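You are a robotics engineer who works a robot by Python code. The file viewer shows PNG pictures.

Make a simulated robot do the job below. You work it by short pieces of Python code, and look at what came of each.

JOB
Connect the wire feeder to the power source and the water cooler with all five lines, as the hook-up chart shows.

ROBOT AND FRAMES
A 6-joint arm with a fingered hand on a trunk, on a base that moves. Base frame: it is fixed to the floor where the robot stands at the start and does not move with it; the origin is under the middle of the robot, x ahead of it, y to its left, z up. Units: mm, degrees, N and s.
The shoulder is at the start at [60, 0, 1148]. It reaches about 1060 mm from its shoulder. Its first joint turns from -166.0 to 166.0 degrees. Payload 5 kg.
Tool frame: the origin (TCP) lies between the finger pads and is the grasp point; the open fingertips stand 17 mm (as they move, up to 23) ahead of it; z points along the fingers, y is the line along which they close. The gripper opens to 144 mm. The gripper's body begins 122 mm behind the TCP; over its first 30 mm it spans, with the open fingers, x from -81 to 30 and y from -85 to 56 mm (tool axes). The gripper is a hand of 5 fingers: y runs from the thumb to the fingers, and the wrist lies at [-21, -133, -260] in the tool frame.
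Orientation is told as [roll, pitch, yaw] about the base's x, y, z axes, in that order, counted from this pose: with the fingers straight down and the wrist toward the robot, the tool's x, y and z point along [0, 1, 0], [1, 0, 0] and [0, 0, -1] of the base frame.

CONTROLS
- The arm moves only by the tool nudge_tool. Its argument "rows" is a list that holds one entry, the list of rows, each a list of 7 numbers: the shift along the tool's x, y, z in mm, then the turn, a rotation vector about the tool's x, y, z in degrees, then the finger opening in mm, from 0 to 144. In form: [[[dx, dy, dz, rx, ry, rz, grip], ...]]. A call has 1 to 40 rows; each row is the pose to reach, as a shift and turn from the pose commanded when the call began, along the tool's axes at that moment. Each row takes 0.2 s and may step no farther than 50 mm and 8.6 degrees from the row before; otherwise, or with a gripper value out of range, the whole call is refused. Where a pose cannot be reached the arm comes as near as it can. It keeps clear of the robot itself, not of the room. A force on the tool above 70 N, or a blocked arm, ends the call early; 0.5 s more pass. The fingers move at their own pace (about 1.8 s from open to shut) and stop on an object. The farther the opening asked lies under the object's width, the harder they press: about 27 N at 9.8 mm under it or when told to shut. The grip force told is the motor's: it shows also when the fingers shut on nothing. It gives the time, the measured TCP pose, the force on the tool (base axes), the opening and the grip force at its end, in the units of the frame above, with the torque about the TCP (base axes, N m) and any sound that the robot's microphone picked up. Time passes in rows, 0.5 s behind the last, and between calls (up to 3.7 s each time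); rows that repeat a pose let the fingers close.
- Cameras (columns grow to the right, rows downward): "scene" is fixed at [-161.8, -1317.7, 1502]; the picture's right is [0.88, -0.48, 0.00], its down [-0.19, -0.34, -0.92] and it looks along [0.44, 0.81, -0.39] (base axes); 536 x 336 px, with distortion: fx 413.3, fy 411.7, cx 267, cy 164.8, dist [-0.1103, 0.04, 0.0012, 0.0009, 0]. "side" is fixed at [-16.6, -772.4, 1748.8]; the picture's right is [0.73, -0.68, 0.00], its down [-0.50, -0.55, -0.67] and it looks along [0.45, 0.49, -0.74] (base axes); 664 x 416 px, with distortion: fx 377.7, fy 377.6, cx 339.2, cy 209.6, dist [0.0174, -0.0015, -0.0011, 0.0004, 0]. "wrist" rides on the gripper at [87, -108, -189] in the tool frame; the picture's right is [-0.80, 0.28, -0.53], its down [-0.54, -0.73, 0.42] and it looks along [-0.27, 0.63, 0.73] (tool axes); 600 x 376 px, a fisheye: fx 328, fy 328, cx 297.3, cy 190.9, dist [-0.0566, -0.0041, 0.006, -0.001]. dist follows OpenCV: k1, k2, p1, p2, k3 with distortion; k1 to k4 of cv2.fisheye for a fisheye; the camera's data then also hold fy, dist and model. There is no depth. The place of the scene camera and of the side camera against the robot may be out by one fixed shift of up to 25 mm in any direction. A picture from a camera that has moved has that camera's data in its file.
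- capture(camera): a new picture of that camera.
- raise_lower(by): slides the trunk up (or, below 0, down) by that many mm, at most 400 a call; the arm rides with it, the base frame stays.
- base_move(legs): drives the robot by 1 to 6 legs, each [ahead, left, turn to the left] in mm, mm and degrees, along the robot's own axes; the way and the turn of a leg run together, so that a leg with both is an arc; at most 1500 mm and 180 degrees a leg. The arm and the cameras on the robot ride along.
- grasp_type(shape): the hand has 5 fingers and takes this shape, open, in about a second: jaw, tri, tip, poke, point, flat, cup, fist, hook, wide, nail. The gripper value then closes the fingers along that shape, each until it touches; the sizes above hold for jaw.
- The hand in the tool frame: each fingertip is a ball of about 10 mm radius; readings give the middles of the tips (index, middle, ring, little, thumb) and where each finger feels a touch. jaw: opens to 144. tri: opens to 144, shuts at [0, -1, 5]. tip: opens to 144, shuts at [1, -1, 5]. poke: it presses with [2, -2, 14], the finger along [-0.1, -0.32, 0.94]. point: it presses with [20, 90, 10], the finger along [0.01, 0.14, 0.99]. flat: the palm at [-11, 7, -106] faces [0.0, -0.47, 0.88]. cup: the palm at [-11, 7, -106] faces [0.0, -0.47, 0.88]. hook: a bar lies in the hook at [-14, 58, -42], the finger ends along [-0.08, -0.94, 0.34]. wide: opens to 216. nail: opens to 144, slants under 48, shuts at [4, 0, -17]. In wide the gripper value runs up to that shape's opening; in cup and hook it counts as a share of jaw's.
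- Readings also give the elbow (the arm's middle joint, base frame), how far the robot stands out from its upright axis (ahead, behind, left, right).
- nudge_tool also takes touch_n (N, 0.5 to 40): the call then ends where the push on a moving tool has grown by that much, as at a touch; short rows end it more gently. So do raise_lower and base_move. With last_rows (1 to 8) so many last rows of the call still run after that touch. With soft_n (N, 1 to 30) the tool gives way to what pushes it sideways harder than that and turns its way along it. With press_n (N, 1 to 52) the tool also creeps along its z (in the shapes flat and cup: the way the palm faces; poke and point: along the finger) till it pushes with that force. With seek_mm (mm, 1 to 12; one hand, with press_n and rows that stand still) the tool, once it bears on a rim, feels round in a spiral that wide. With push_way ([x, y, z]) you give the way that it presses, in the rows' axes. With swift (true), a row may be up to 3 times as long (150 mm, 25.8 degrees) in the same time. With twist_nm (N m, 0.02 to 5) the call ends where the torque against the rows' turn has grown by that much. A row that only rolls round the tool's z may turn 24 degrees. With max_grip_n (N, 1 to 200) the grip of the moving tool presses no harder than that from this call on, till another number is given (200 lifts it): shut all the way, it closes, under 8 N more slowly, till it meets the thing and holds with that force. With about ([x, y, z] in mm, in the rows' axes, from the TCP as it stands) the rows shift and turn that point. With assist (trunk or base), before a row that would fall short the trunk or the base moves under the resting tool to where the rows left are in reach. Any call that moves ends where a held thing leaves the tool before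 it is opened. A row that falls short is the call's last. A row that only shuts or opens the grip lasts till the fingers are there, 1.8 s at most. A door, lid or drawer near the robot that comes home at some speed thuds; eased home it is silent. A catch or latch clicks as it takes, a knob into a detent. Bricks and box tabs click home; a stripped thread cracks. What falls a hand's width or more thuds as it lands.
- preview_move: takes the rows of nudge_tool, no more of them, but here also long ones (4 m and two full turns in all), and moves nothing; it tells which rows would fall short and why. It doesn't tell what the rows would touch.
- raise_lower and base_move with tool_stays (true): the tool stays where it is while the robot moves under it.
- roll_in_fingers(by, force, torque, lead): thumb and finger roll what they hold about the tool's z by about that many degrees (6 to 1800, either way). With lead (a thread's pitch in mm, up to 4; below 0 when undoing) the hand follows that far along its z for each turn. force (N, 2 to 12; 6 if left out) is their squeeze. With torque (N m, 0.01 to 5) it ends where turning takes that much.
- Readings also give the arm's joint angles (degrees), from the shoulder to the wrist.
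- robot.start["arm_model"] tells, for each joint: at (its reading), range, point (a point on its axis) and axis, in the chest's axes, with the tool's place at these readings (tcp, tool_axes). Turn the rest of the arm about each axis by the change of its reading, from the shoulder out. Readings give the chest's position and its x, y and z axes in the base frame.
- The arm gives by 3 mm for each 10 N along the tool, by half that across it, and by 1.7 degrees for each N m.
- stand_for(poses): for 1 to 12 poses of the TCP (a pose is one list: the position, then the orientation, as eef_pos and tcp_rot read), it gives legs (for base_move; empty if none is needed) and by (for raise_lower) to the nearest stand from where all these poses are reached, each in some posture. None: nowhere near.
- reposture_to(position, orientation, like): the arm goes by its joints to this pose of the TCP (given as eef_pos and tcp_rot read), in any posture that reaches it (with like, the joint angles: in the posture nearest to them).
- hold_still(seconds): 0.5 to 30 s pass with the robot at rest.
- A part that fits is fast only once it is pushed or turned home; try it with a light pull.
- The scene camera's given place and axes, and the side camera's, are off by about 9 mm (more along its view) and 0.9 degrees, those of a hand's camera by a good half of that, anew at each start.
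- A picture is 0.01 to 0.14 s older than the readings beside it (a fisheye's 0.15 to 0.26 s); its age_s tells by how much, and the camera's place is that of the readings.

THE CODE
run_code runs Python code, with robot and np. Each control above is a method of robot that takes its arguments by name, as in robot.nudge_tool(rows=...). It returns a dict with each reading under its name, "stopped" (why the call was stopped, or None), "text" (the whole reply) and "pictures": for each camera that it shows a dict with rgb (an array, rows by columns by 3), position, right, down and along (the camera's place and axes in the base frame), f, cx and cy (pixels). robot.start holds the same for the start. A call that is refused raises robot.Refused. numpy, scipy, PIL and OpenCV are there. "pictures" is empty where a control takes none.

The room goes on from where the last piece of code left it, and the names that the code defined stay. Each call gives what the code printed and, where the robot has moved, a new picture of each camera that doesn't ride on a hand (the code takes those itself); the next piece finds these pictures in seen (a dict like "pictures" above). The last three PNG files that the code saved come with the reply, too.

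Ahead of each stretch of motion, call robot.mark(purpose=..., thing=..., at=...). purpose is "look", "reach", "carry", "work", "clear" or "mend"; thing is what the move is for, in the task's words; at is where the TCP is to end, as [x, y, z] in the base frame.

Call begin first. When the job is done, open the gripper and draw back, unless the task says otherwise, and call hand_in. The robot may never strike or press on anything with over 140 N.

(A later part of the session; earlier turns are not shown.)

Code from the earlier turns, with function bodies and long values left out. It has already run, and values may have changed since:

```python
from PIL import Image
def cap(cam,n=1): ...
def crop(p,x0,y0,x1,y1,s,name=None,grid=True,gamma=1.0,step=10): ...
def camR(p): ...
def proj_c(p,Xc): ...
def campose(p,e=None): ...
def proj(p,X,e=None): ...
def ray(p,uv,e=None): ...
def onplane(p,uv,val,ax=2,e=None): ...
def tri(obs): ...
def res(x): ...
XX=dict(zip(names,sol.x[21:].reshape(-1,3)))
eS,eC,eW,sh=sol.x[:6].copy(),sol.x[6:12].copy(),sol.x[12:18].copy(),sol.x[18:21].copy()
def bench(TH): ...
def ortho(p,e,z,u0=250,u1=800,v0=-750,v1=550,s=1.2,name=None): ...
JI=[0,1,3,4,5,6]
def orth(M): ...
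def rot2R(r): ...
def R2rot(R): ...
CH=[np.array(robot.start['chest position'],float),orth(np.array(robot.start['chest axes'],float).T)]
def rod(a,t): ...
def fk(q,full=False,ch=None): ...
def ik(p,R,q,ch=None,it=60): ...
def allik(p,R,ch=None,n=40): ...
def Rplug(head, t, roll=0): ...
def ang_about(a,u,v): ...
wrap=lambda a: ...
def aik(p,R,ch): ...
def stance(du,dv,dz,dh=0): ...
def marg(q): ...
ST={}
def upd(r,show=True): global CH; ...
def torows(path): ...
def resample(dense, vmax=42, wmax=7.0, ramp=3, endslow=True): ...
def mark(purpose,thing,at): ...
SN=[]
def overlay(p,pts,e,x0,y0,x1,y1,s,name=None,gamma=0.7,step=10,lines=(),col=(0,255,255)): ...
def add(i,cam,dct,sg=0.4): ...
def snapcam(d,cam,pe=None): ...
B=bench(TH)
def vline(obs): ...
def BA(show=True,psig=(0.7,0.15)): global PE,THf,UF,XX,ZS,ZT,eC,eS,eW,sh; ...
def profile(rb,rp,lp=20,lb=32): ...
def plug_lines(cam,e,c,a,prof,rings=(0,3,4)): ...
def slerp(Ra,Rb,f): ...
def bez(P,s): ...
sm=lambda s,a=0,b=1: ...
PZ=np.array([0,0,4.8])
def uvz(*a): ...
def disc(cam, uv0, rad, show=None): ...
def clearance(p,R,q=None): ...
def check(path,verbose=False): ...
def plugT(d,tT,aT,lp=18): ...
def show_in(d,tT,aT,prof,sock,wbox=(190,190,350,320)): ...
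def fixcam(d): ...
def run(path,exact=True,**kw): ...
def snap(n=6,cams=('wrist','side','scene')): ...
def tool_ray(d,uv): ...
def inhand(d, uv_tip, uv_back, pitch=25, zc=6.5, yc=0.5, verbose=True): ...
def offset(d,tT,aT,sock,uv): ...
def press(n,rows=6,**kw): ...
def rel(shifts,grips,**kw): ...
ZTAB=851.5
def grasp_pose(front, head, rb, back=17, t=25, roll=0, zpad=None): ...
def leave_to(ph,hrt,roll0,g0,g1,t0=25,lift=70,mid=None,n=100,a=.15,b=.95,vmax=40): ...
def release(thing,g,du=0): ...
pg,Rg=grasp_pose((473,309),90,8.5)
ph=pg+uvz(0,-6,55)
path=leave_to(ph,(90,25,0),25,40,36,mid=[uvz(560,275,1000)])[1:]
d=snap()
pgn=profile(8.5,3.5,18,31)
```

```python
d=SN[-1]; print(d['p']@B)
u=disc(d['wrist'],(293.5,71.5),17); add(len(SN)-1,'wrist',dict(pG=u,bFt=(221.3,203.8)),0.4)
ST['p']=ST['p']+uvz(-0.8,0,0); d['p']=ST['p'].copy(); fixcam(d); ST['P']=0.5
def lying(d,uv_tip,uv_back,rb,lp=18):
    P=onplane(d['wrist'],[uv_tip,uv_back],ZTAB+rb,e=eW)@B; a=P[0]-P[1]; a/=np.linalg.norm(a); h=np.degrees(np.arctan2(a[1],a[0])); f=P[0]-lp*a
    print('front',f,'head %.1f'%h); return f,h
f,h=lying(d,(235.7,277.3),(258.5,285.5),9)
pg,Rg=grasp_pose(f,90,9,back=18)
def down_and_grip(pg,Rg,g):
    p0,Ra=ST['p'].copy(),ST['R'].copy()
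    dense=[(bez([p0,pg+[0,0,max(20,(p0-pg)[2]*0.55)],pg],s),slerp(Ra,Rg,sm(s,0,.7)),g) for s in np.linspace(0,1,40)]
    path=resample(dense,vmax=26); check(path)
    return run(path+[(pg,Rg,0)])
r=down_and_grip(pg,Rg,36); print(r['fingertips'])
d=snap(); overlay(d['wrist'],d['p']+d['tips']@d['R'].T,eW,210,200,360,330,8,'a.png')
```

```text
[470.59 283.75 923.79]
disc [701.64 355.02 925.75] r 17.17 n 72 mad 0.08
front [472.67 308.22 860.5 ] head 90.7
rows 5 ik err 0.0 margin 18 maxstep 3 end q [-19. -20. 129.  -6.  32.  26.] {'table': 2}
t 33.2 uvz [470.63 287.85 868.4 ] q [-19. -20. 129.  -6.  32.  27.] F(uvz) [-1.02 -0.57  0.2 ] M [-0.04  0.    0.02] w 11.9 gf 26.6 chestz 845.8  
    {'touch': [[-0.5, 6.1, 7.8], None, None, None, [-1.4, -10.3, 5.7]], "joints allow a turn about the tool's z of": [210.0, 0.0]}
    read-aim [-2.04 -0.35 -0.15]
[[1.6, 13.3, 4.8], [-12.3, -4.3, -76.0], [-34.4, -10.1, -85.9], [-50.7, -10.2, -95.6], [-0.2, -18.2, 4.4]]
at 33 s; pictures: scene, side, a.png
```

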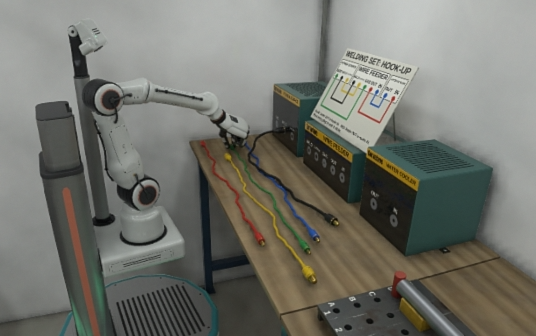

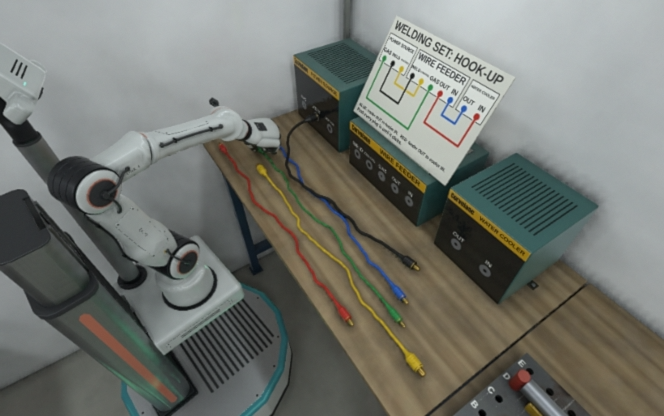

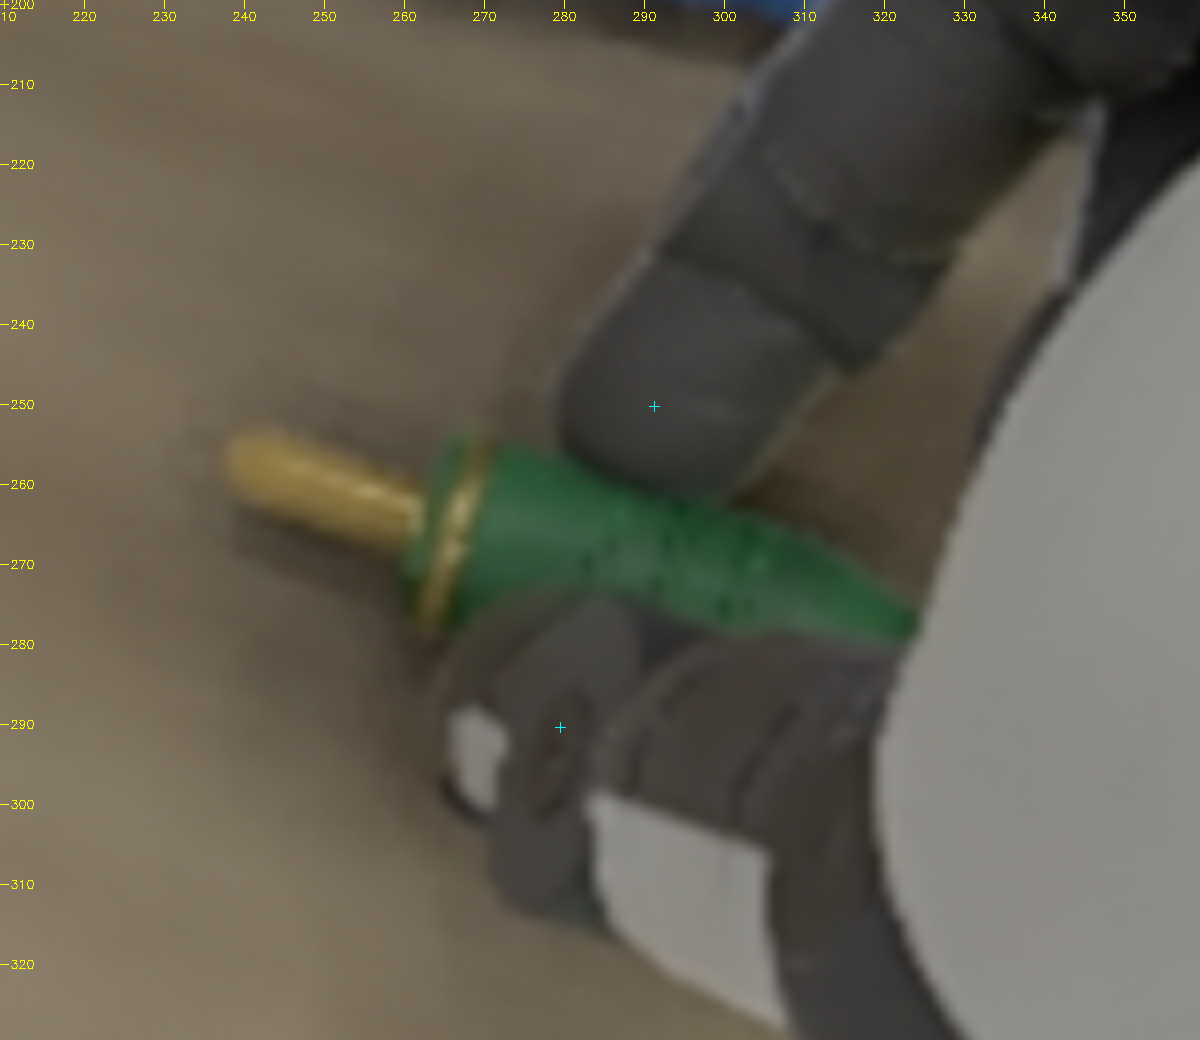

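```python
d=SN[-1]
P=onplane(d['wrist'],[(237.8,256.5),(266,265.8),(323,279.5)],860.5,e=eW); print(P@B,(P-d['p'])@d['R'])
tT,aT=inhand(d,(237.8,256.5),(323,279.5),zc=9,yc=-2.1)
def Rins(aT,roll,pitch=0):
    # tool orientation that puts the held plug's axis on the socket's axis
    R=Rplug(0,25,roll); a=R@aT; n=B[:,0]; ax=np.cross(a,n); s=np.linalg.norm(ax)
    return rod(ax/s,np.arctan2(s,a@n))@R if s>1e-6 else R
def carry_path(sock,tT,aT,h0,roll0,roll1,ctrl,gap=14,vmax=30,rs=(.1,.95),rr=(.3,1),n=120):
    Re=Rins(aT,roll1); pe=XX[sock]-gap*B[:,0]-Re@tT; p0,Ra=ST['p'].copy(),ST['R'].copy()
    D0=Rplug(h0,25,roll0).T@Ra; D1=Rplug(0,25,roll1).T@Re; P=[p0]+ctrl(p0,pe)+[pe]
    dense=[(bez(P,s),Rplug(h0*(1-sm(s,*rs)),25,roll0+(roll1-roll0)*sm(s,*rr))@slerp(D0,D1,sm(s)),0) for s in np.linspace(0,1,n)]
    return resample(dense,vmax=vmax,wmax=7)
path=carry_path('pG',tT,aT,90,0,38,lambda p0,pe:[p0+uvz(0,8,80),uvz(540,345,960),pe+uvz(-60,0,8)],rr=(.15,.85))
check(path,True)
```

```text
[[468.06 325.14 860.5 ]
 [468.82 304.42 860.5 ]
 [472.88 264.01 860.5 ]] [[ 30.35  -3.4   22.66]
 [ 11.56  -2.67  13.92]
 [-25.08   1.35  -3.13]]
tip [30.49 -3.67 22.07] axis [ 0.9  -0.08  0.42] yaw -4.4 at pinch [ 0.8  -1.14  8.23]
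[471.71 288.86 874.85] [-19. -21. 128.  -6.  33.  26.] {'table': 9}
[473.81 291.85 890.56] [-19. -21. 126.  -8.  36.  27.] {'table': 24}
[482.73 299.76 913.1 ] [-21. -19. 122. -14.  40.  33.] {'table': 47}
[493.26 307.22 925.9 ] [-23. -17. 117. -23.  45.  45.] {}
[501.88 312.59 932.55] [-25. -14. 113. -29.  51.  53.] {}
[509.84 317.12 936.93] [-26. -11. 110. -33.  57.  59.] {}
[517.51 321.13 940.  ] [-27.  -9. 106. -35.  62.  64.] {}
[525.02 324.77 942.18] [-27.  -6. 102. -37.  67.  68.] {'wall': 59}
[532.5  328.09 943.68] [-27.  -4.  99. -38.  71.  73.] {'wall': 58}
[540.03 331.17 944.64] [-27.  -1.  96. -38.  75.  77.] {}
[547.7  334.01 945.13] [-27.   1.  93. -38.  78.  81.] {}
[555.59 336.65 945.21] [-27.   3.  91. -38.  81.  86.] {}
[563.83 339.11 944.89] [-26.   5.  89. -38.  83.  90.] {}
[572.61 341.37 944.18] [-26.   6.  87. -37.  85.  95.] {}
[582.21 343.47 943.05] [-26.   8.  85. -37.  86. 101.] {}
[593.23 345.39 941.41] [-25.  10.  83. -36.  87. 107.] {}
[607.22 347.13 938.97] [-25.  12.  81. -37.  88. 113.] {}
[627.91 348.49 935.17] [-25.  16.  76. -39.  90. 117.] {}
[643.84 348.81 932.52] [-24.  18.  73. -39.  91. 117.] {'power': 44, 'table': 58}
[650.43 348.83 931.58] [-24.  19.  72. -39.  91. 117.] {'power': 38, 'table': 57}
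rows 20 ik err 0.0 margin 19 maxstep 12 end q [-24.  19.  72. -39.  91. 117.] {'power': 38, 'wall': 58, 'table': 9}
at 33 s; pictures: none, as the robot has not moved
```

```python
mark('carry','green line, left plug to power source GAS',path[-1][0])
r=run(path); print(r['fingertips'])
d=snap(8); pgn=profile(8.8,3.5,18,31); show_in(d,tT,aT,pgn,'pG')
```

```text
t 38.3 uvz [651.53 347.44 931.6 ] q [-24.  19.  72. -39.  91. 116.] F(uvz) [ 0.   0.  -0.3] M [-0.01  0.01  0.01] w 11.7 gf 27.2 chestz 846.6  
    {'touch': [[0.0, 6.2, 6.6], None, None, None, [-1.0, -9.8, 5.9]], "joints allow a turn about the tool's z of": [100.0, -90.0]}
    read-aim [ 1.1  -1.39  0.02]
[[0.5, 13.4, 4.4], [-12.5, -3.3, -82.6], [-35.8, -5.7, -93.6], [-51.3, -8.4, -99.9], [-0.4, -16.8, 2.9]]
at 38 s; pictures: scene, side, a.png, b.png
```

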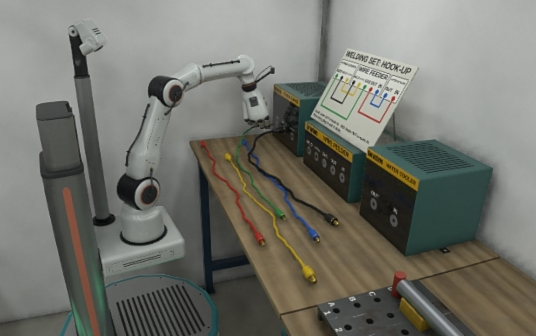

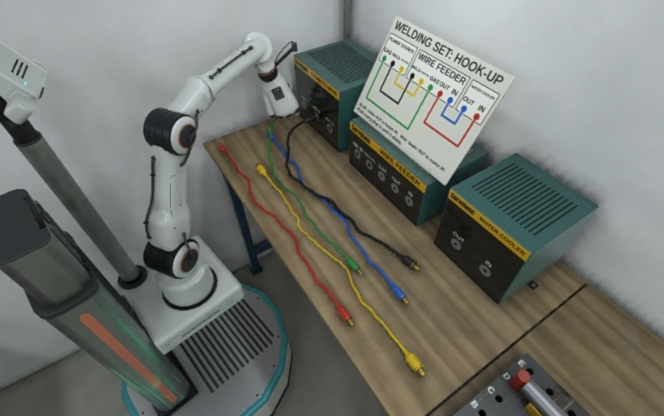

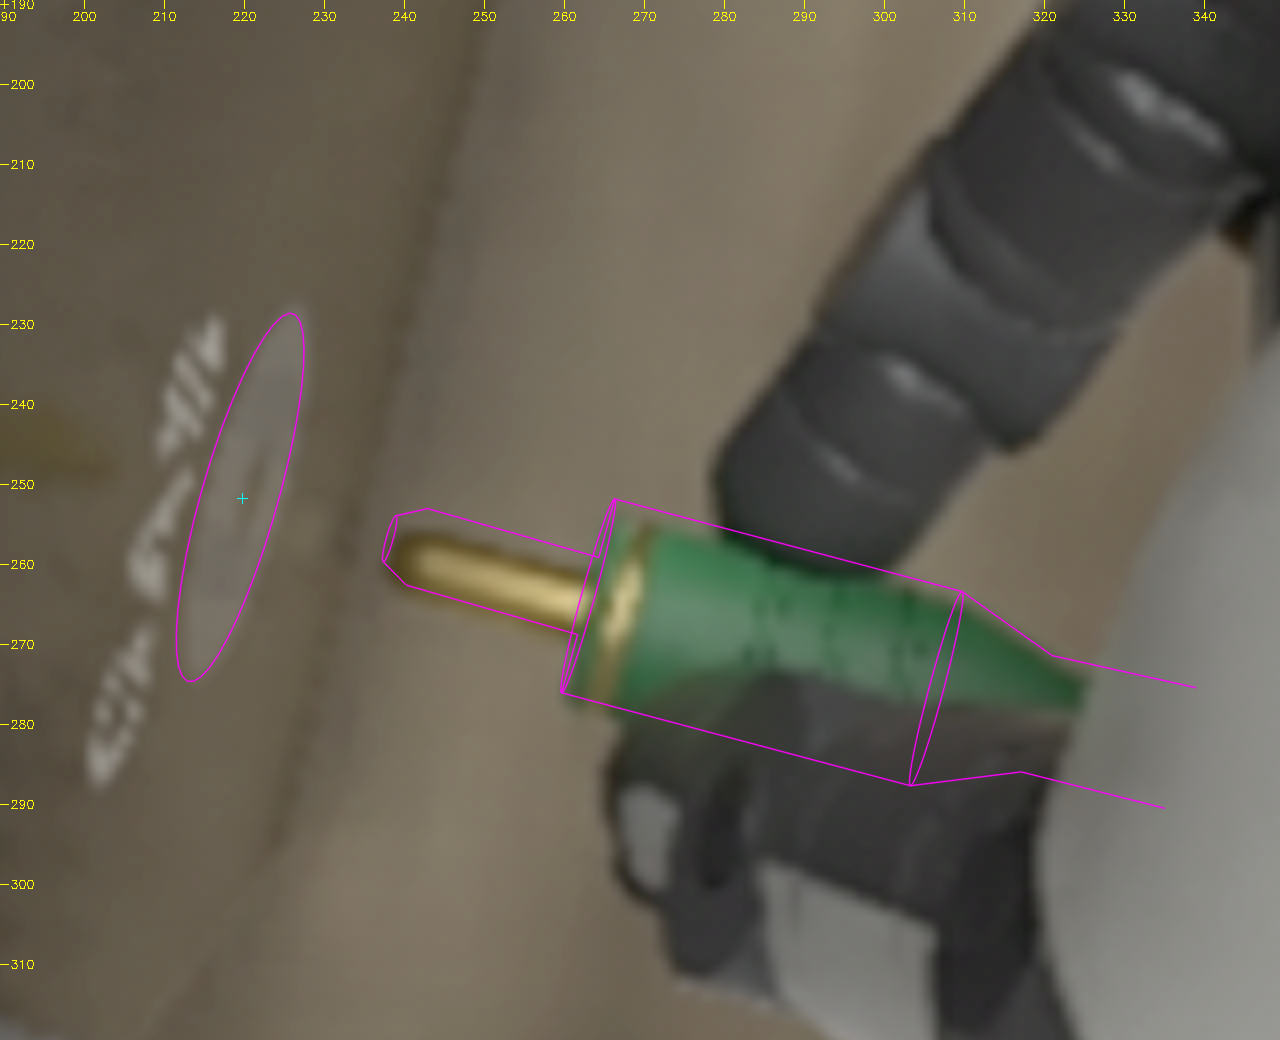

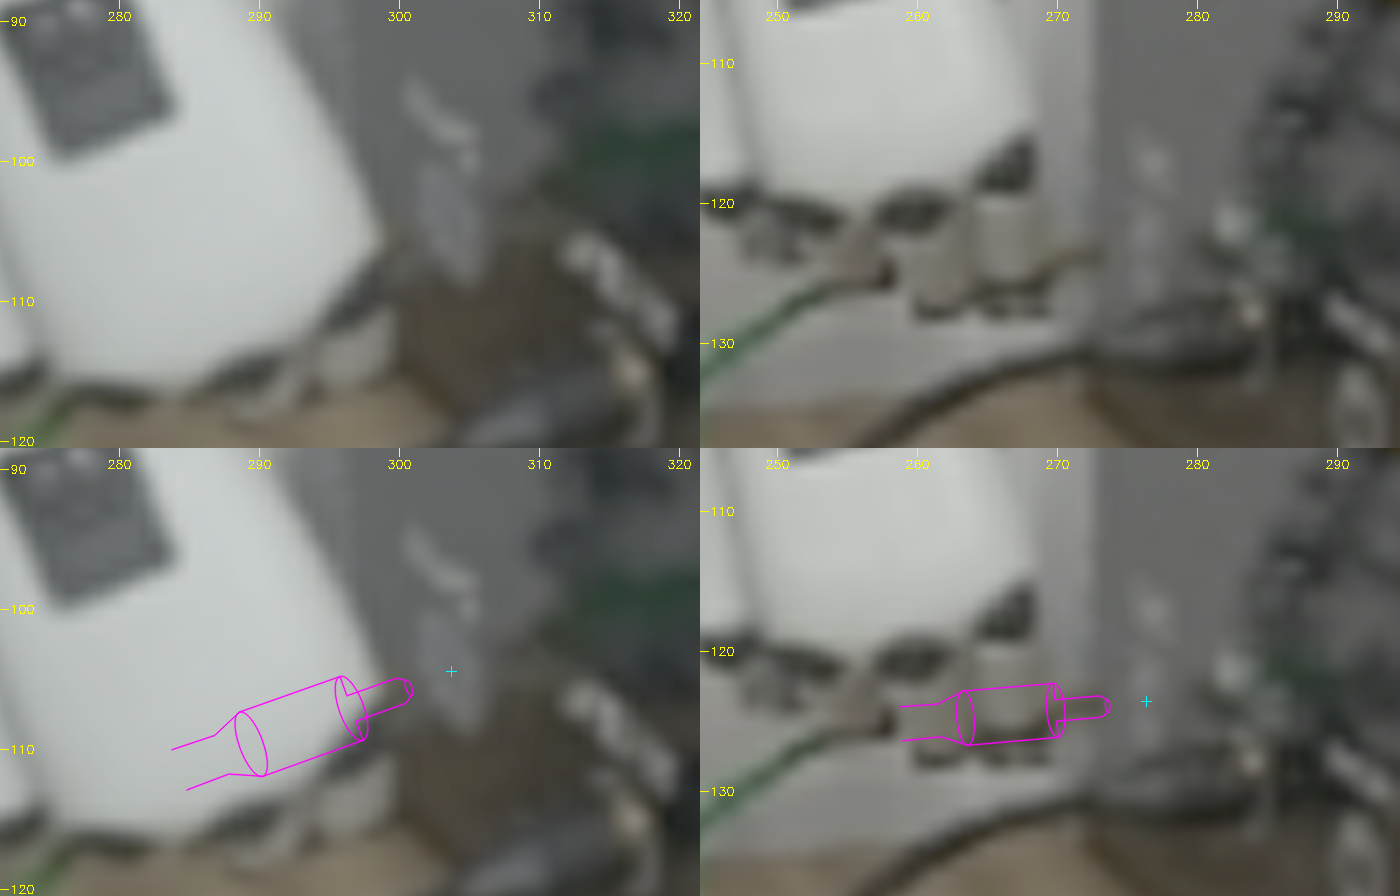

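```python
d=SN[-1]
for pt in(25,22):
    tT,aT=inhand(d,(237.6,258.3),(324,278.8),pitch=pt,zc=8.5,yc=-1.8)
    S=offset(d,tT,aT,'pG',(220,251.0))
crop(d['wrist'],205,222,285,290,16,'a.png',gamma=0.6)
```

```text
tip [30.49 -4.93 21.95] axis [ 0.9  -0.11  0.42] yaw -6.3 at pinch [ 0.8  -1.29  8.11]
socket seen [701.53 353.22 926.48] model [701.57 353.85 926.47] tip [688.03 354.4  927.19] axis [1.   0.03 0.02] sock-tip [13.51 -1.18 -0.71]
tip [30.91 -5.7  20.27] axis [ 0.92 -0.13  0.37] yaw -7.7 at pinch [ 0.8  -1.29  8.11]
socket seen [701.53 353.22 926.48] model [701.57 353.85 926.47] tip [687.76 353.97 929.01] axis [1.   0.02 0.07] sock-tip [13.77 -0.75 -2.53]
at 38 s; pictures: a.png
```

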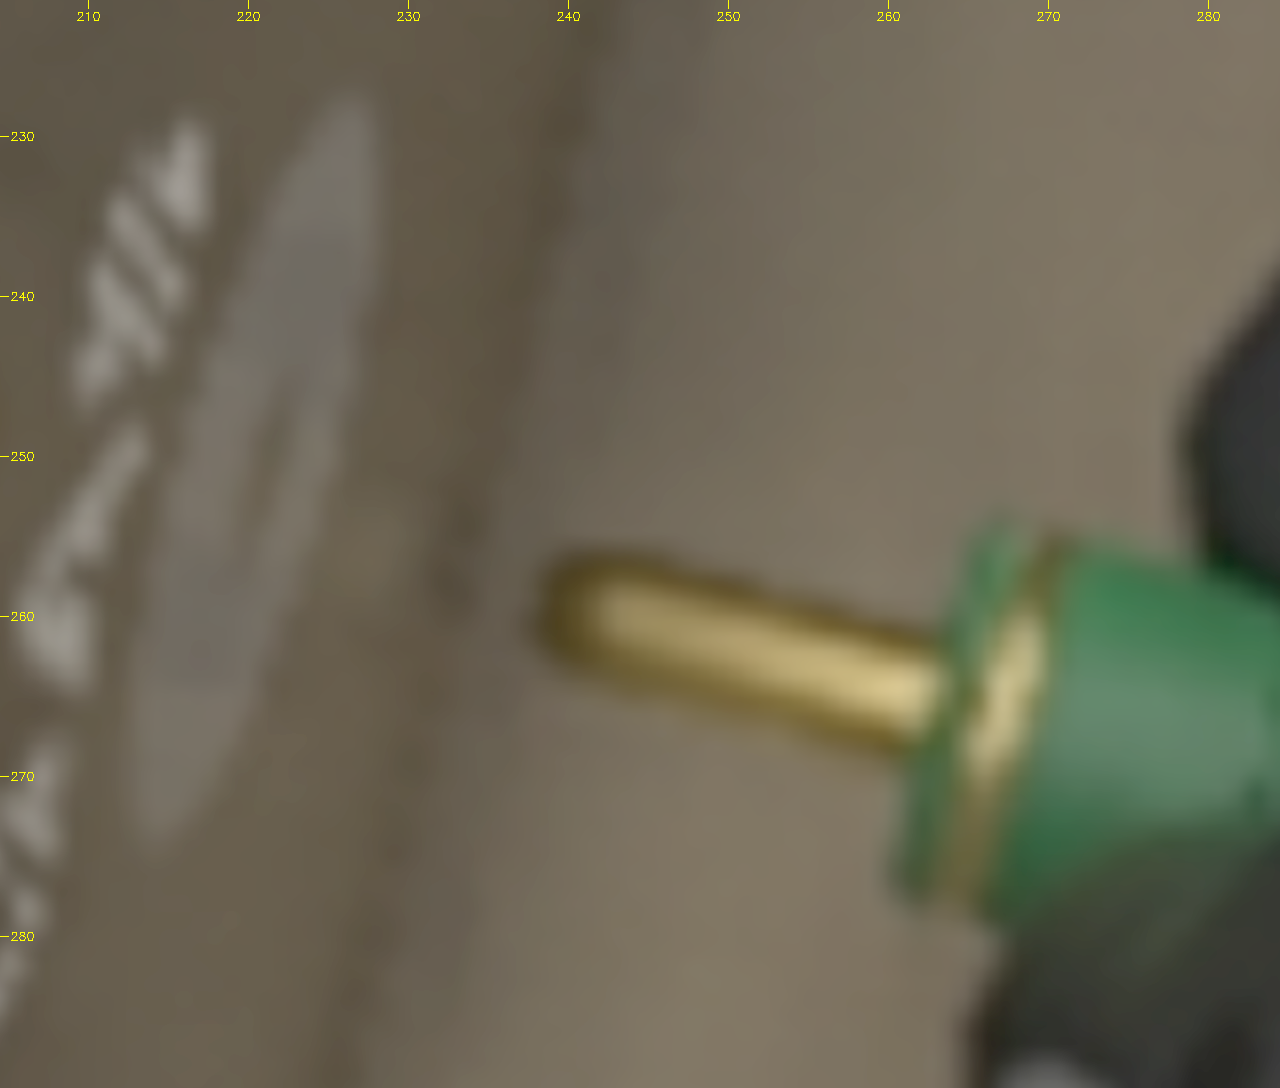

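```python
def slide(thing,gap,dv,dz,Rn=None,tT_=None,depth=11):
    p0,Ra=ST['p'].copy(),ST['R'].copy(); Rn=Ra if Rn is None else Rn; L=gap+depth; n=int(np.ceil(L/4.5)); path=[]
    for s in np.linspace(0,L,n+1)[1:]:
        f=min(1,s/max(gap-4,3)); R=slerp(Ra,Rn,f); p=p0+uvz(s,dv*f,dz*f)
        if tT_ is not None: p=p+Ra@tT_-R@tT_
        path.append((p,R,0))
    mark('work',thing,path[-1][0]+uvz(18-depth,0,0))
    r=run(path,touch_n=6); F=np.array(r['ft_force'])@B; short=((path[-1][0]-np.array(r['eef_pos']))@B)[0]
    ok=short<4.5 and not (r['stopped'] and short>3); print('    short by %.1f'%short,'ok' if ok else 'NOT IN'); return ok
ok=slide('green line, left plug into power source GAS',13.6,-1.6,-0.9)
if ok: r=press(22)
d=snap(); crop(d['wrist'],190,190,350,320,8,'a.png',gamma=0.6)
```

```text
t 40.3 uvz [672.08 346.31 932.2 ] q [-23.  23.  67. -39.  93. 114.] F(uvz) [ 1.43 -0.68 -1.1 ] M [-0.03 -0.05  0.06] w 11.7 gf 27.2 chestz 846.6 STOP stopped in row 6: the force on the tool changed by as much as was asked; the commanded pose now lies on the row's line, as far along as the tool got
    {'touch': [[0.6, 6.1, 7.4], None, None, None, [-1.0, -10.5, 5.9]], "joints allow a turn about the tool's z of": [100.0, -90.0], 'stopped in row 6': "the force on the tool changed by as much as was asked; the commanded pose now lies on the row's line, as far along as the tool got"}
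    read-aim [-3.39 -0.45  1.58]
    short by 3.4 NOT IN
at 40 s; pictures: scene, side, a.png
```

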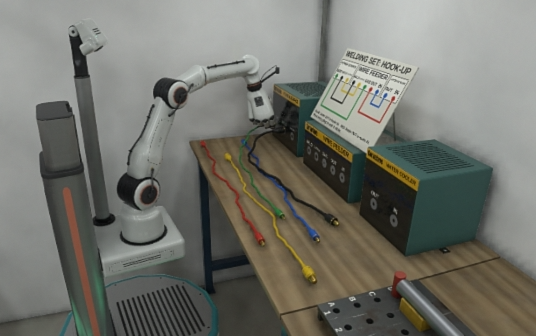

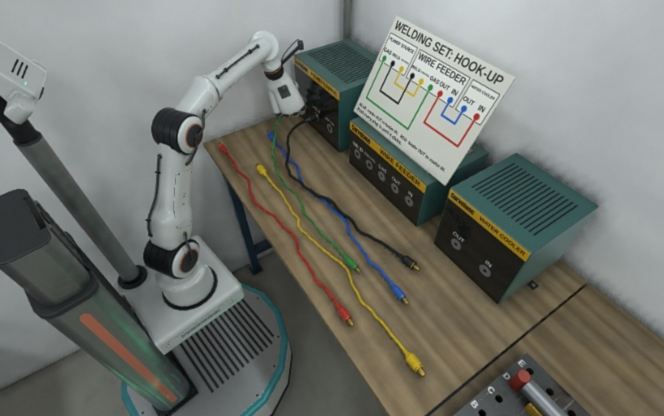

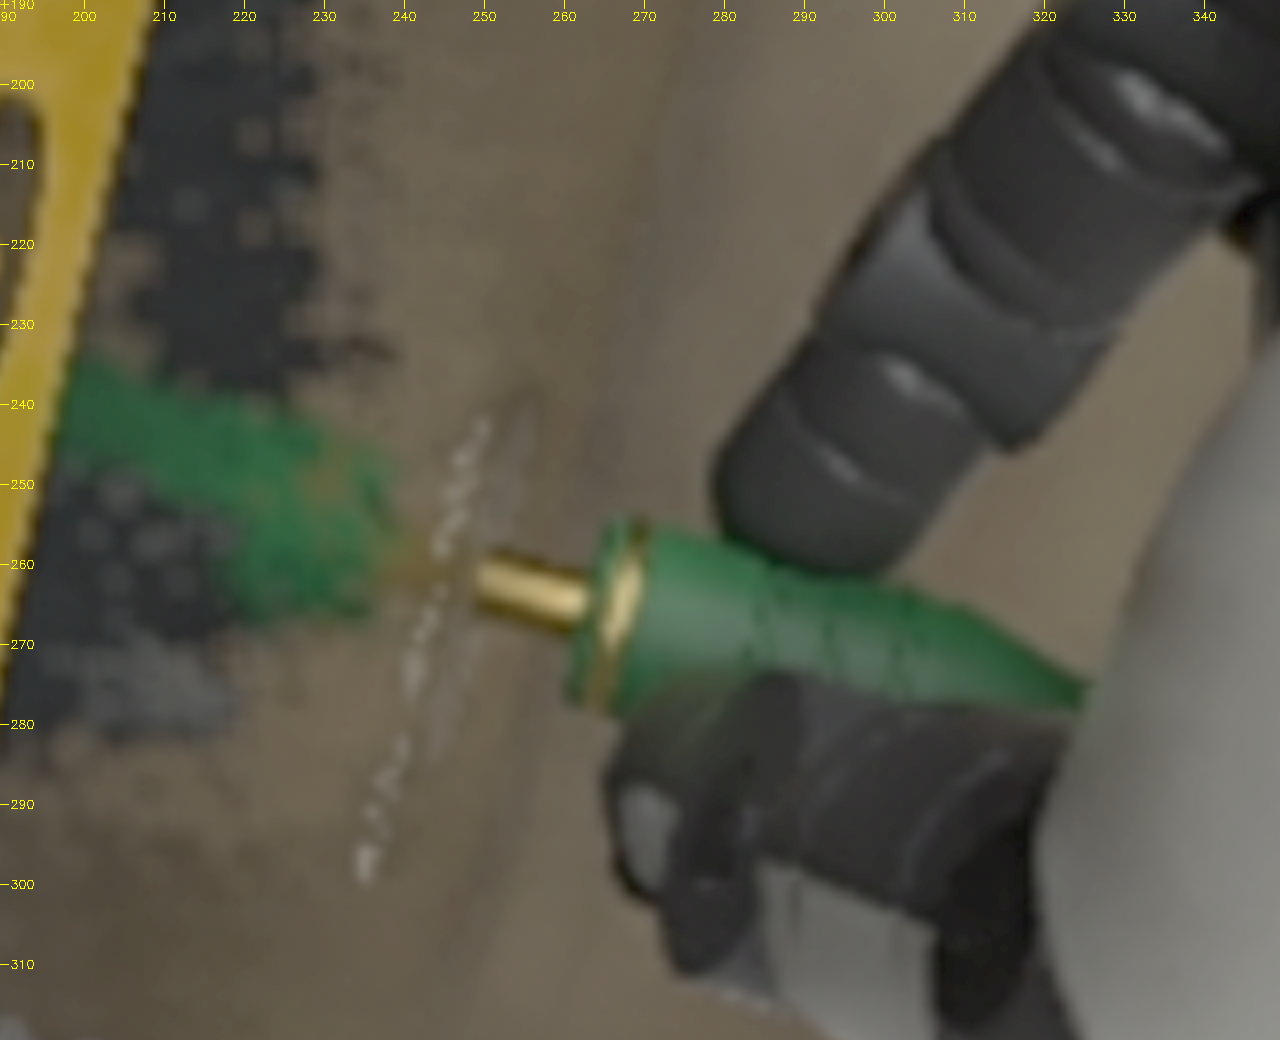

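```python
def pull(thing,F0):
    mark('work',thing+': light pull',ST['p']+uvz(-2,0,0)); L=0.52*(F0+6)
    return rel([(-L*.4,0,0),(-L*.78,0,0),(-L,0,0)],[0,0,0])
r=press(22,rows=7)
d=snap(); a=crop(d['wrist'],220,225,330,300,7,gamma=0.6); b=a
if 'heard' in r:
    r=pull('green line, left plug',-(np.array(r['ft_force'])@B)[0]); d=snap(); b=crop(d['wrist'],220,225,330,300,7,gamma=0.6)
Image.fromarray(np.hstack([a,b])).save('a.png')
o=ortho(d['side'],eS,858,u0=280,u1=760,v0=-700,v1=460,s=1.3,name='b.png')
```

```text
t 41.9 uvz [682.37 346.56 932.3 ] q [-22.  25.  64. -39.  94. 112.] F(uvz) [-10.93  -1.97   0.1 ] M [-0.02  0.04  0.02] w 11.6 gf 27.4 chestz 846.6  
    {'mean force': [-10.78, -0.54, 0.03], 'touch': [[0.2, 6.7, 7.1], None, None, None, [-0.2, -9.2, 6.2]], "joints allow a turn about the tool's z of": [100.0, -90.0], 'heard': 'snap'}
    moved [9.82 0.16 0.69] 1.0]]
heard: snap
t 42.7 uvz [682.08 347.12 931.3 ] q [-22.  24.  66. -39.  93. 114.] F(uvz) [5.1  1.03 3.2 ] M [-0.01 -0.09  0.03] w 11.6 gf 26.7 chestz 846.3  
    {'touch': [[0.0, 6.5, 7.6], None, None, None, [0.2, -10.4, 6.2]], "joints allow a turn about the tool's z of": [100.0, -90.0]}
    moved [-0.54  0.51 -0.77]
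at 43 s; pictures: scene, side, a.png, b.png
```

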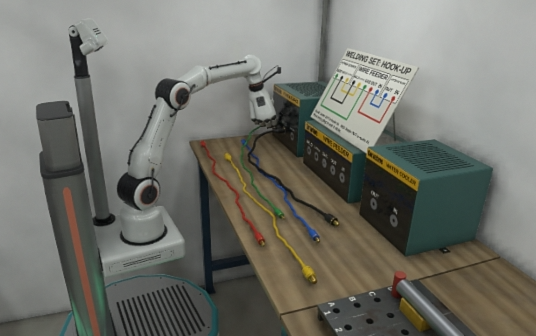

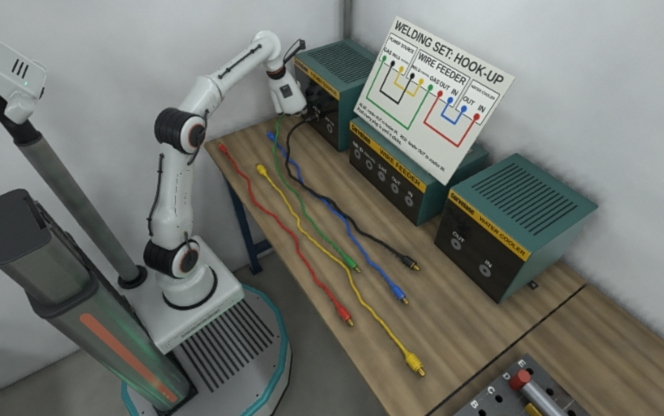

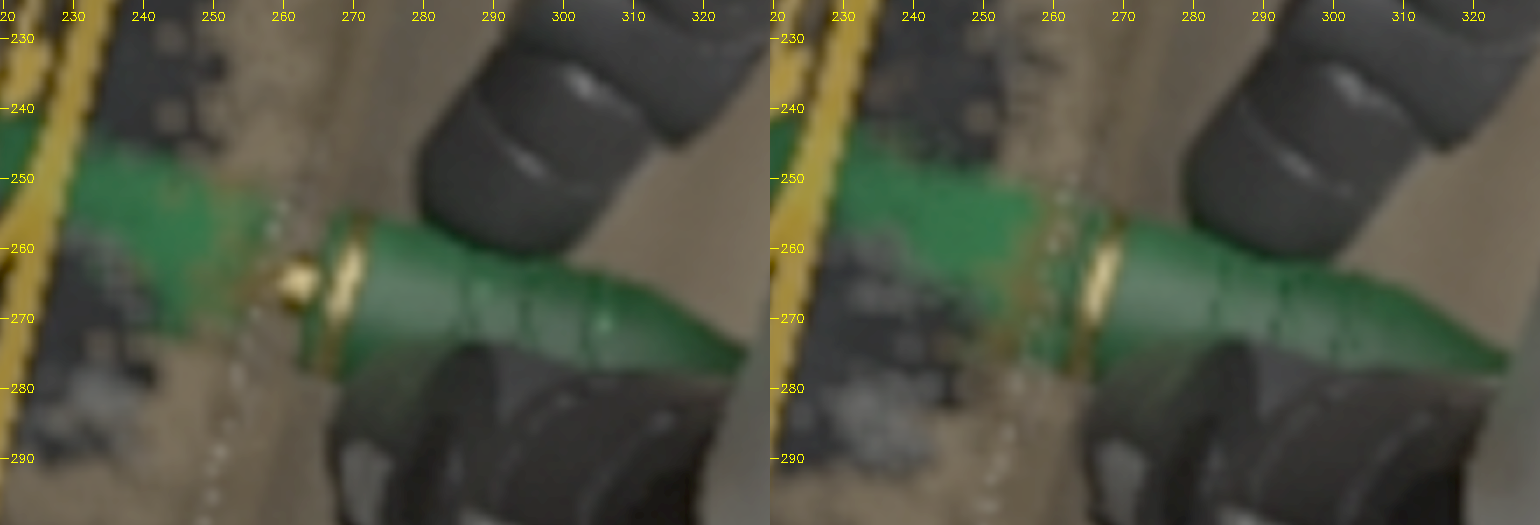

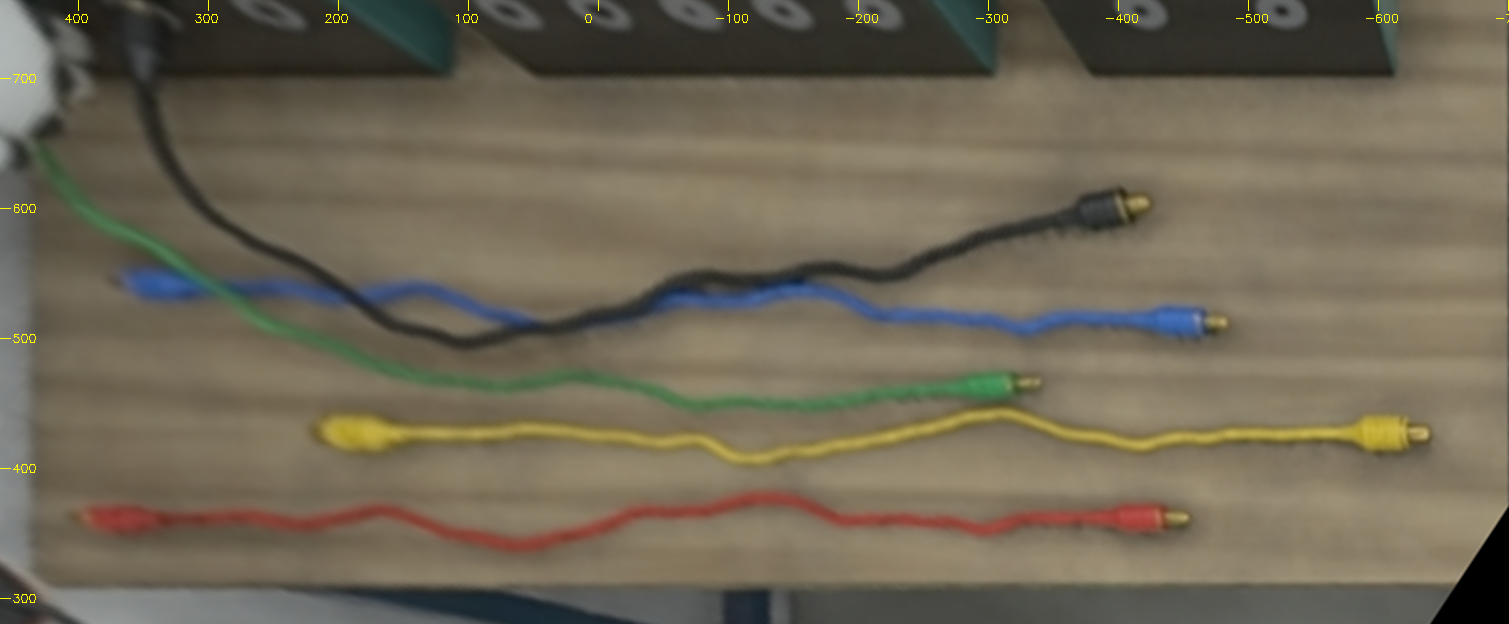

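```python
for i,d in enumerate(SN): print(i,d['p']@B,end=' | ')
print()
crop(SN[9]['wrist'],335,345,435,376,10,'a.png')
pg,Rg=grasp_pose((426,200),90,13,back=18,roll=5,zpad=866.5)
ph=pg+uvz(0,-6,55)
path=leave_to(ph,(90,25,5),38,30,42,mid=[uvz(560,280,1010)])[1:]; check(path+[(pg,Rg,42)],True)
print(robot.preview_move(rows=[torows(path+[(pg,Rg,42)])])['text'])
```

```text
0 [  61.59 -456.75 1241.93] | 1 [ 604.76  172.69 1291.87] | 2 [605.02 173.05 991.93] | 3 [627.34 179.63 871.85] | 4 [627.92 177.93 869.44] | 5 [650.37 261.46 931.16] | 6 [675.75 261.95 932.1 ] | 7 [682.54 261.55 932.17] | 8 [681.33 261.79 932.57] | 9 [469.79 283.75 923.79] | 10 [471.52 288.07 868.24] | 11 [650.86 348.35 931.52] | 12 [672.55 346.4  931.61] | 13 [682.62 346.61 932.07] | 14 [682.1  347.12 931.27] | 
[678.68 341.99 937.77] [-22.  23.  66. -39.  93. 113.] {'power': 10}
[667.3  330.1  951.92] [-22.  19.  70. -39.  91. 112.] {'power': 22}
[642.94 312.36 968.58] [-21.  13.  76. -38.  90. 109.] {'power': 47}
[620.   298.26 977.22] [-21.   9.  80. -40.  90. 102.] {}
[602.74 288.1  981.16] [-22.   6.  83. -42.  90.  96.] {}
[587.21 279.04 983.31] [-22.   3.  86. -43.  89.  91.] {}
[572.55 270.43 984.3 ] [-22.  -1.  90. -44.  86.  85.] {}
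[558.32 261.98 984.42] [-22.  -4.  94. -44.  83.  80.] {}
[544.32 253.53 983.77] [-22.  -8.  98. -43.  79.  76.] {}
[530.36 244.95 982.39] [-22. -12. 103. -42.  75.  70.] {}
[516.31 236.14 980.24] [-21. -16. 107. -39.  70.  64.] {}
[502.02 226.98 977.25] [-19. -20. 111. -35.  65.  57.] {}
[487.31 217.32 973.22] [-16. -24. 115. -29.  61.  47.] {}
[471.99 206.97 967.8 ] [-12. -27. 119. -20.  57.  33.] {}
[455.81 195.7  960.21] [ -6. -29. 121.  -9.  57.  17.] {}
[439.63 184.01 949.19] [ -1. -31. 124.  -0.  59.   1.] {}
[428.18 175.38 934.4 ] [  2. -32. 127.   4.  59.  -7.] {}
[426.38 173.97 925.83] [  2. -33. 128.   5.  58.  -8.] {}
[426.38 179.97 870.83] [  1. -32. 135.  10.  48.  -7.] {'table': 7}
rows 19 ik err 0.0 margin 12 maxstep 17 end q [  1. -32. 135.  10.  48.  -7.] {'power': 10, 'wall': 67, 'table': 7}
would fall short: row 14, 15, 16, 17, 18, 19 (row 14: the arm would meet the robot's body; short by 11.0 mm and 4.0 degrees; the last pose is in reach with the trunk moved by 100.0 mm; with assist the robot looks for a place from which the rows are in reach)
fingertips at the last pose, as now bent (base frame): [[459.0, 113.0, 866.0], [442.0, 65.0, 941.0], [435.0, 40.0, 940.0], [430.0, 23.0, 940.0], [430.0, 116.0, 870.0]]
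at 43 s; pictures: scene, side, a.png
```

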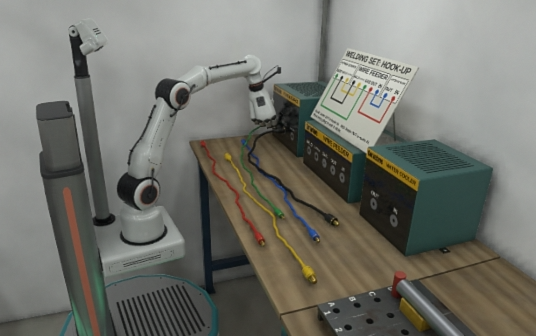

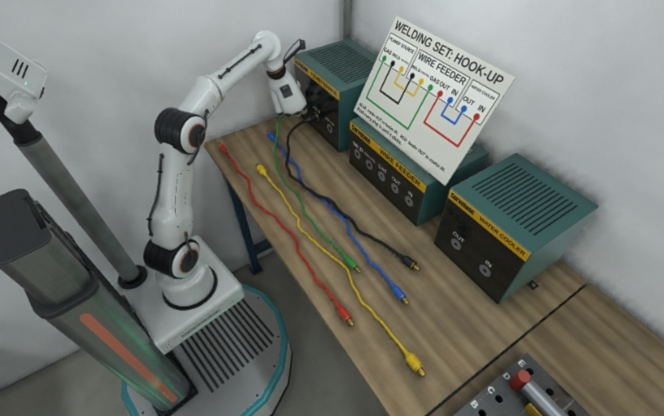

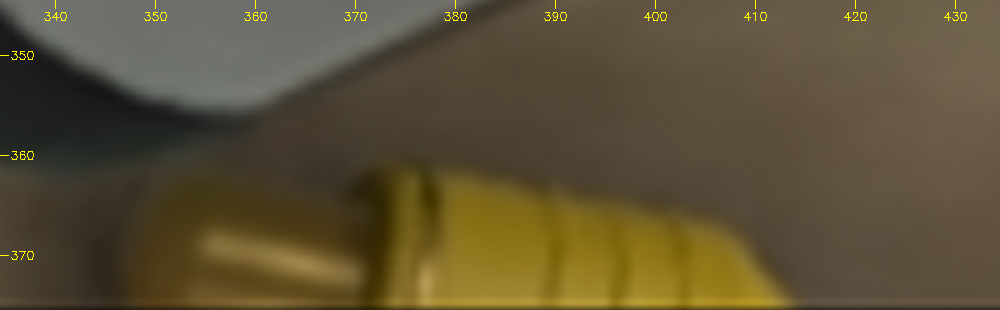

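```python
print(onplane(SN[9]['wrist'],[(347,372),(371,374)],ZTAB+13,e=eW)@B)
for dz in(80,100,130):
    ch=[CH[0]+[0,0,dz],CH[1]]; print(dz)
    for nm_,p,R in[('hover',ph,Rg),('grasp',pg,Rg),('pC',uvz(682,173,931),Rplug(0,25,20)),('kN',uvz(598,-390,870),Rplug(-80,25,8)),('kN0',uvz(598,-390,870),Rplug(-80,25,0)),('cI',uvz(682,-545,931),Rplug(0,25,0)),('fW',uvz(682,4,931),Rplug(0,25,10)),('gN',uvz(463,-300,868),Rplug(-90,25,0)),('rN',uvz(360,-420,868),Rplug(-90,25,0))]:
        s=aik(p,R,ch); print('  ',nm_,s[0][JI].round() if s else None,{k:int(v) for k,v in clearance(p,R).items() if v<40 and k!='table'})
```

```text
[[421.25 213.9  864.5 ]
 [424.15 193.48 864.5 ]]
80
   hover [  2. -31. 139.  14.  45. -10.] {}
   grasp [  1. -28. 144.  22.  35. -13.] {}
   pC [-14.  15.  90. -50.  78. 113.] {'power': 8}
   kN [ 32.  40.  64. -70. 113. 124.] {'feeder': 21, 'cooler': 7, 'chart': 36}
   kN0 [ 31.  46.  55. -82. 125. 113.] {'feeder': -5, 'cooler': -19, 'chart': 0}
   cI [ 50.  36.  64. -33.  47.  57.] {'cooler': 8}
   fW [ -0.   9.  99. -56.  71. 106.] {'feeder': 8}
   gN [ 28.  24.  92. -71. 118. 135.] {}
   rN [ 44.  18. 100. -71. 104. 132.] {}
100
   hover [  2. -30. 141.  17.  42. -12.] {}
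   grasp [  1. -26. 146.  26.  31. -16.] {}
   pC [-14.  15.  92. -49.  75. 115.] {'power': 8}
   kN [ 32.  41.  65. -69. 110. 127.] {'feeder': 21, 'cooler': 7, 'chart': 36}
   kN0 [ 31.  47.  57. -80. 122. 117.] {'feeder': -5, 'cooler': -19, 'chart': 0}
   cI [ 50.  36.  66. -34.  44.  59.] {'cooler': 8}
   fW [ -0.  10. 101. -56.  68. 109.] {'feeder': 8}
   gN [ 28.  25.  93. -69. 115. 138.] {}
   rN [ 44.  19. 101. -70. 101. 135.] {}
130
   hover [  2. -28. 144.  22.  36. -15.] {}
   grasp [  1. -23. 149.  35.  26. -23.] {}
   pC [-14.  16.  95. -49.  71. 119.] {'power': 8}
   kN [ 32.  42.  68. -67. 106. 130.] {'feeder': 21, 'cooler': 7, 'chart': 36}
   kN0 [ 31.  48.  59. -77. 118. 121.] {'feeder': -5, 'cooler': -19, 'chart': 0}
   cI [ 50.  37.  69. -35.  40.  63.] {'cooler': 8}
   fW [ -0.  12. 103. -56.  64. 113.] {'feeder': 8}
   gN [ 28.  27.  94. -67. 111. 142.] {}
   rN [ 44.  21. 102. -68.  97. 139.] {}
at 43 s; pictures: none, as the robot has not moved
```

```python
for roll in(12,15,18):
    pg,Rg=grasp_pose((424,196),90,13,back=18,roll=roll,zpad=ZTAB+11+29*np.sin(np.radians(roll)))
    ph=pg+uvz(0,-6,45)
    path=leave_to(ph,(90,25,roll),38,30,40,mid=[uvz(570,280,1000)])[1:]; check(path+[(pg,Rg,40)])
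    print(roll,robot.preview_move(rows=[torows(path+[(pg,Rg,40)])])['text'])
```

```text
rows 18 ik err 0.0 margin 17 maxstep 15 end q [  2. -27. 130.   7.  57.  -8.] {'power': 10, 'wall': 67, 'table': 6}
12 would fall short: row 16, 17, 18 (row 16: the arm would meet the robot's body; short by 22.0 mm and 3.0 degrees; the last pose is in reach with the trunk moved by 50.0 mm; with assist the robot looks for a place from which the rows are in reach)
fingertips at the last pose, as now bent (base frame): [[456.0, 109.0, 867.0], [449.0, 60.0, 942.0], [441.0, 35.0, 942.0], [436.0, 18.0, 942.0], [428.0, 112.0, 874.0]]
rows 18 ik err 0.0 margin 19 maxstep 14 end q [  3. -25. 128.   5.  61.  -8.] {'power': 10, 'wall': 67, 'table': 7}
15 every row is in reach
fingertips at the last pose, as now bent (base frame): [[456.0, 109.0, 868.0], [452.0, 59.0, 943.0], [445.0, 34.0, 942.0], [440.0, 17.0, 943.0], [428.0, 112.0, 876.0]]
rows 18 ik err 0.0 margin 21 maxstep 13 end q [  3. -23. 126.   4.  65.  -8.] {'power': 10, 'wall': 67, 'table': 7}
18 every row is in reach
fingertips at the last pose, as now bent (base frame): [[456.0, 109.0, 868.0], [456.0, 59.0, 943.0], [449.0, 33.0, 943.0], [444.0, 17.0, 943.0], [429.0, 112.0, 879.0]]
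at 43 s; pictures: scene, side
```

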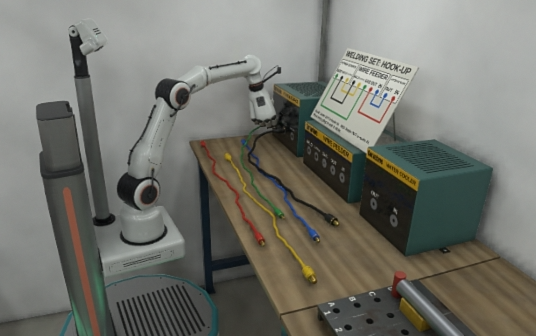

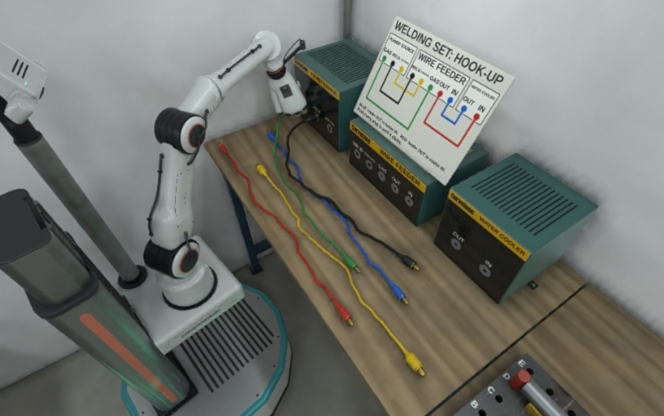

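```python
ch=[CH[0]+[0,0,100],CH[1]]
pg,Rg=grasp_pose((424,196),90,13,back=18,roll=10,zpad=ZTAB+16.5)
for nm_,p,R in[('hover',pg+uvz(14,-5,45),Rg),('grasp',pg,Rg),('bF',uvz(510,-190,868),Rplug(90,25,0)),('bF',uvz(490,-190,868),Rplug(110,25,0)),('rF',uvz(400,-50,868),Rplug(90,25,0)),('rF',uvz(380,50,868),Rplug(90,25,0)),('fI',uvz(682,-255,931),Rplug(0,25,10))]:
    print(nm_,[ (s[0][JI].round() if s else None) for s in (aik(p,R,ch),aik(p,R,CH))])
```

```text
hover [array([  3., -24., 136.,  16.,  46., -13.]), array([  3., -27., 124.,   5.,  62.,  -9.])]
grasp [array([  2., -23., 143.,  21.,  38., -15.]), array([  2., -29., 132.,   8.,  55.,  -8.])]
bF [array([ 56.,   9., 115.,  35.,  67., -87.]), array([ 56.,   3., 107.,  25.,  78., -79.])]
bF [array([  56.,   16.,  105.,   22.,   85., -104.]), array([ 56.,  11.,  97.,  15.,  97., -99.])]
rF [array([ 52., -19., 144.,  37.,  64., -84.]), array([ 52., -26., 134.,  25.,  77., -74.])]
rF [array([ 36., -35., 154.,  38.,  54., -65.]), array([ 36., -41., 143.,  24.,  69., -53.])]
fI [array([ 29.,  14.,  96., -41.,  51.,  83.]), array([ 29.,  12.,  85., -41.,  65.,  71.])]
at 43 s; pictures: none, as the robot has not moved
```

```python
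release('green line, left plug',32,2)
mark('clear','green line, left plug',ST['p']+[0,0,100])
r=upd(robot.raise_lower(by=100)); ST['P']=0.5
def go_to(ph,hrt0,hrt1,g0,g1,ctrl,a=0,b=.9,vmax=42,n=100,rr=None):
    p0,Ra=ST['p'].copy(),ST['R'].copy(); D0=Rplug(*hrt0).T@Ra; P=[p0]+ctrl+[ph]; h0,h1=np.array(hrt0,float),np.array(hrt1,float); dense=[]
    for s in np.linspace(0,1,n):
        f=sm(s,a,b); h=h0+(h1-h0)*f
        if rr: h[2]=h0[2]+(h1[2]-h0[2])*sm(s,*rr)
        dense.append((bez(P,s),Rplug(*h)@slerp(D0,np.eye(3),sm(s,0,.5)),g0+(g1-g0)*sm(s,.3,.8)))
    return resample(dense,vmax=vmax,wmax=7.5)
ph=pg+uvz(14,-5,45)
path=go_to(ph,(0,25,38),(90,25,10),32,42,[ST['p']+uvz(-90,-40,0),ph+uvz(45,15,45)]); check(path+[(pg,Rg,42)])
t=robot.preview_move(rows=[torows(path+[(pg,Rg,42)])])['text']; print(t)
if t.startswith('every'):
    mark('reach','yellow line, left plug',pg); r=run(path,exact=False)
    d=snap(); crop(d['wrist'],0,0,600,376,2,'b.png',gamma=0.7,step=50)
    py=profile(13,7,18,31)
    overlay(d['wrist'],d['p']+d['tips']@d['R'].T,eW,200,230,350,360,8,'a.png',lines=plug_lines(d['wrist'],eW,uvz(424,196,ZTAB+13),B[:,1],py))
```

```text
t 43.3 uvz [679.67 346.32 931.8 ] q [-22.  24.  65. -39.  93. 114.] F(uvz) [ 1.16 -0.93  1.1 ] M [ 0.   -0.01  0.  ] w 15.3 gf 0.0 chestz 846.3  
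    {'touch': [[-0.3, 6.7, 8.5], None, None, None, [0.2, -9.9, 6.4]], "joints allow a turn about the tool's z of": [100.0, -90.0]}
    moved [-2.42 -0.79  0.53]
t 45.1 uvz [ 681.32  348.01 1030.7 ] q [-22.  24.  65. -39.  93. 114.] F(uvz) [-0.28 -0.15  0.5 ] M [0.02 0.01 0.01] w 35.4 gf 0.1 chestz 946.9  
rows 18 ik err 0.0 margin 4 maxstep 15 end q [  2. -23. 143.  22.  38. -15.] {'power': 16, 'wall': 65, 'table': 6}
every row is in reach
fingertips at the last pose, as now bent (base frame): [[473.0, 106.0, 861.0], [444.0, 67.0, 926.0], [436.0, 42.0, 928.0], [431.0, 24.0, 929.0], [419.0, 113.0, 872.0]]
t 49.6 uvz [435.81 171.38 916.1 ] q [  3. -24. 137.  16.  45. -12.] F(uvz) [0.31 0.56 0.  ] M [-0.01  0.01  0.03] w 42.1 gf 0.1 chestz 947.5  
    {"joints allow a turn about the tool's z of": [230.0, -110.0]}
    read-aim [-2.95  0.41 -1.18]
at 50 s; pictures: scene, side, b.png, a.png
```

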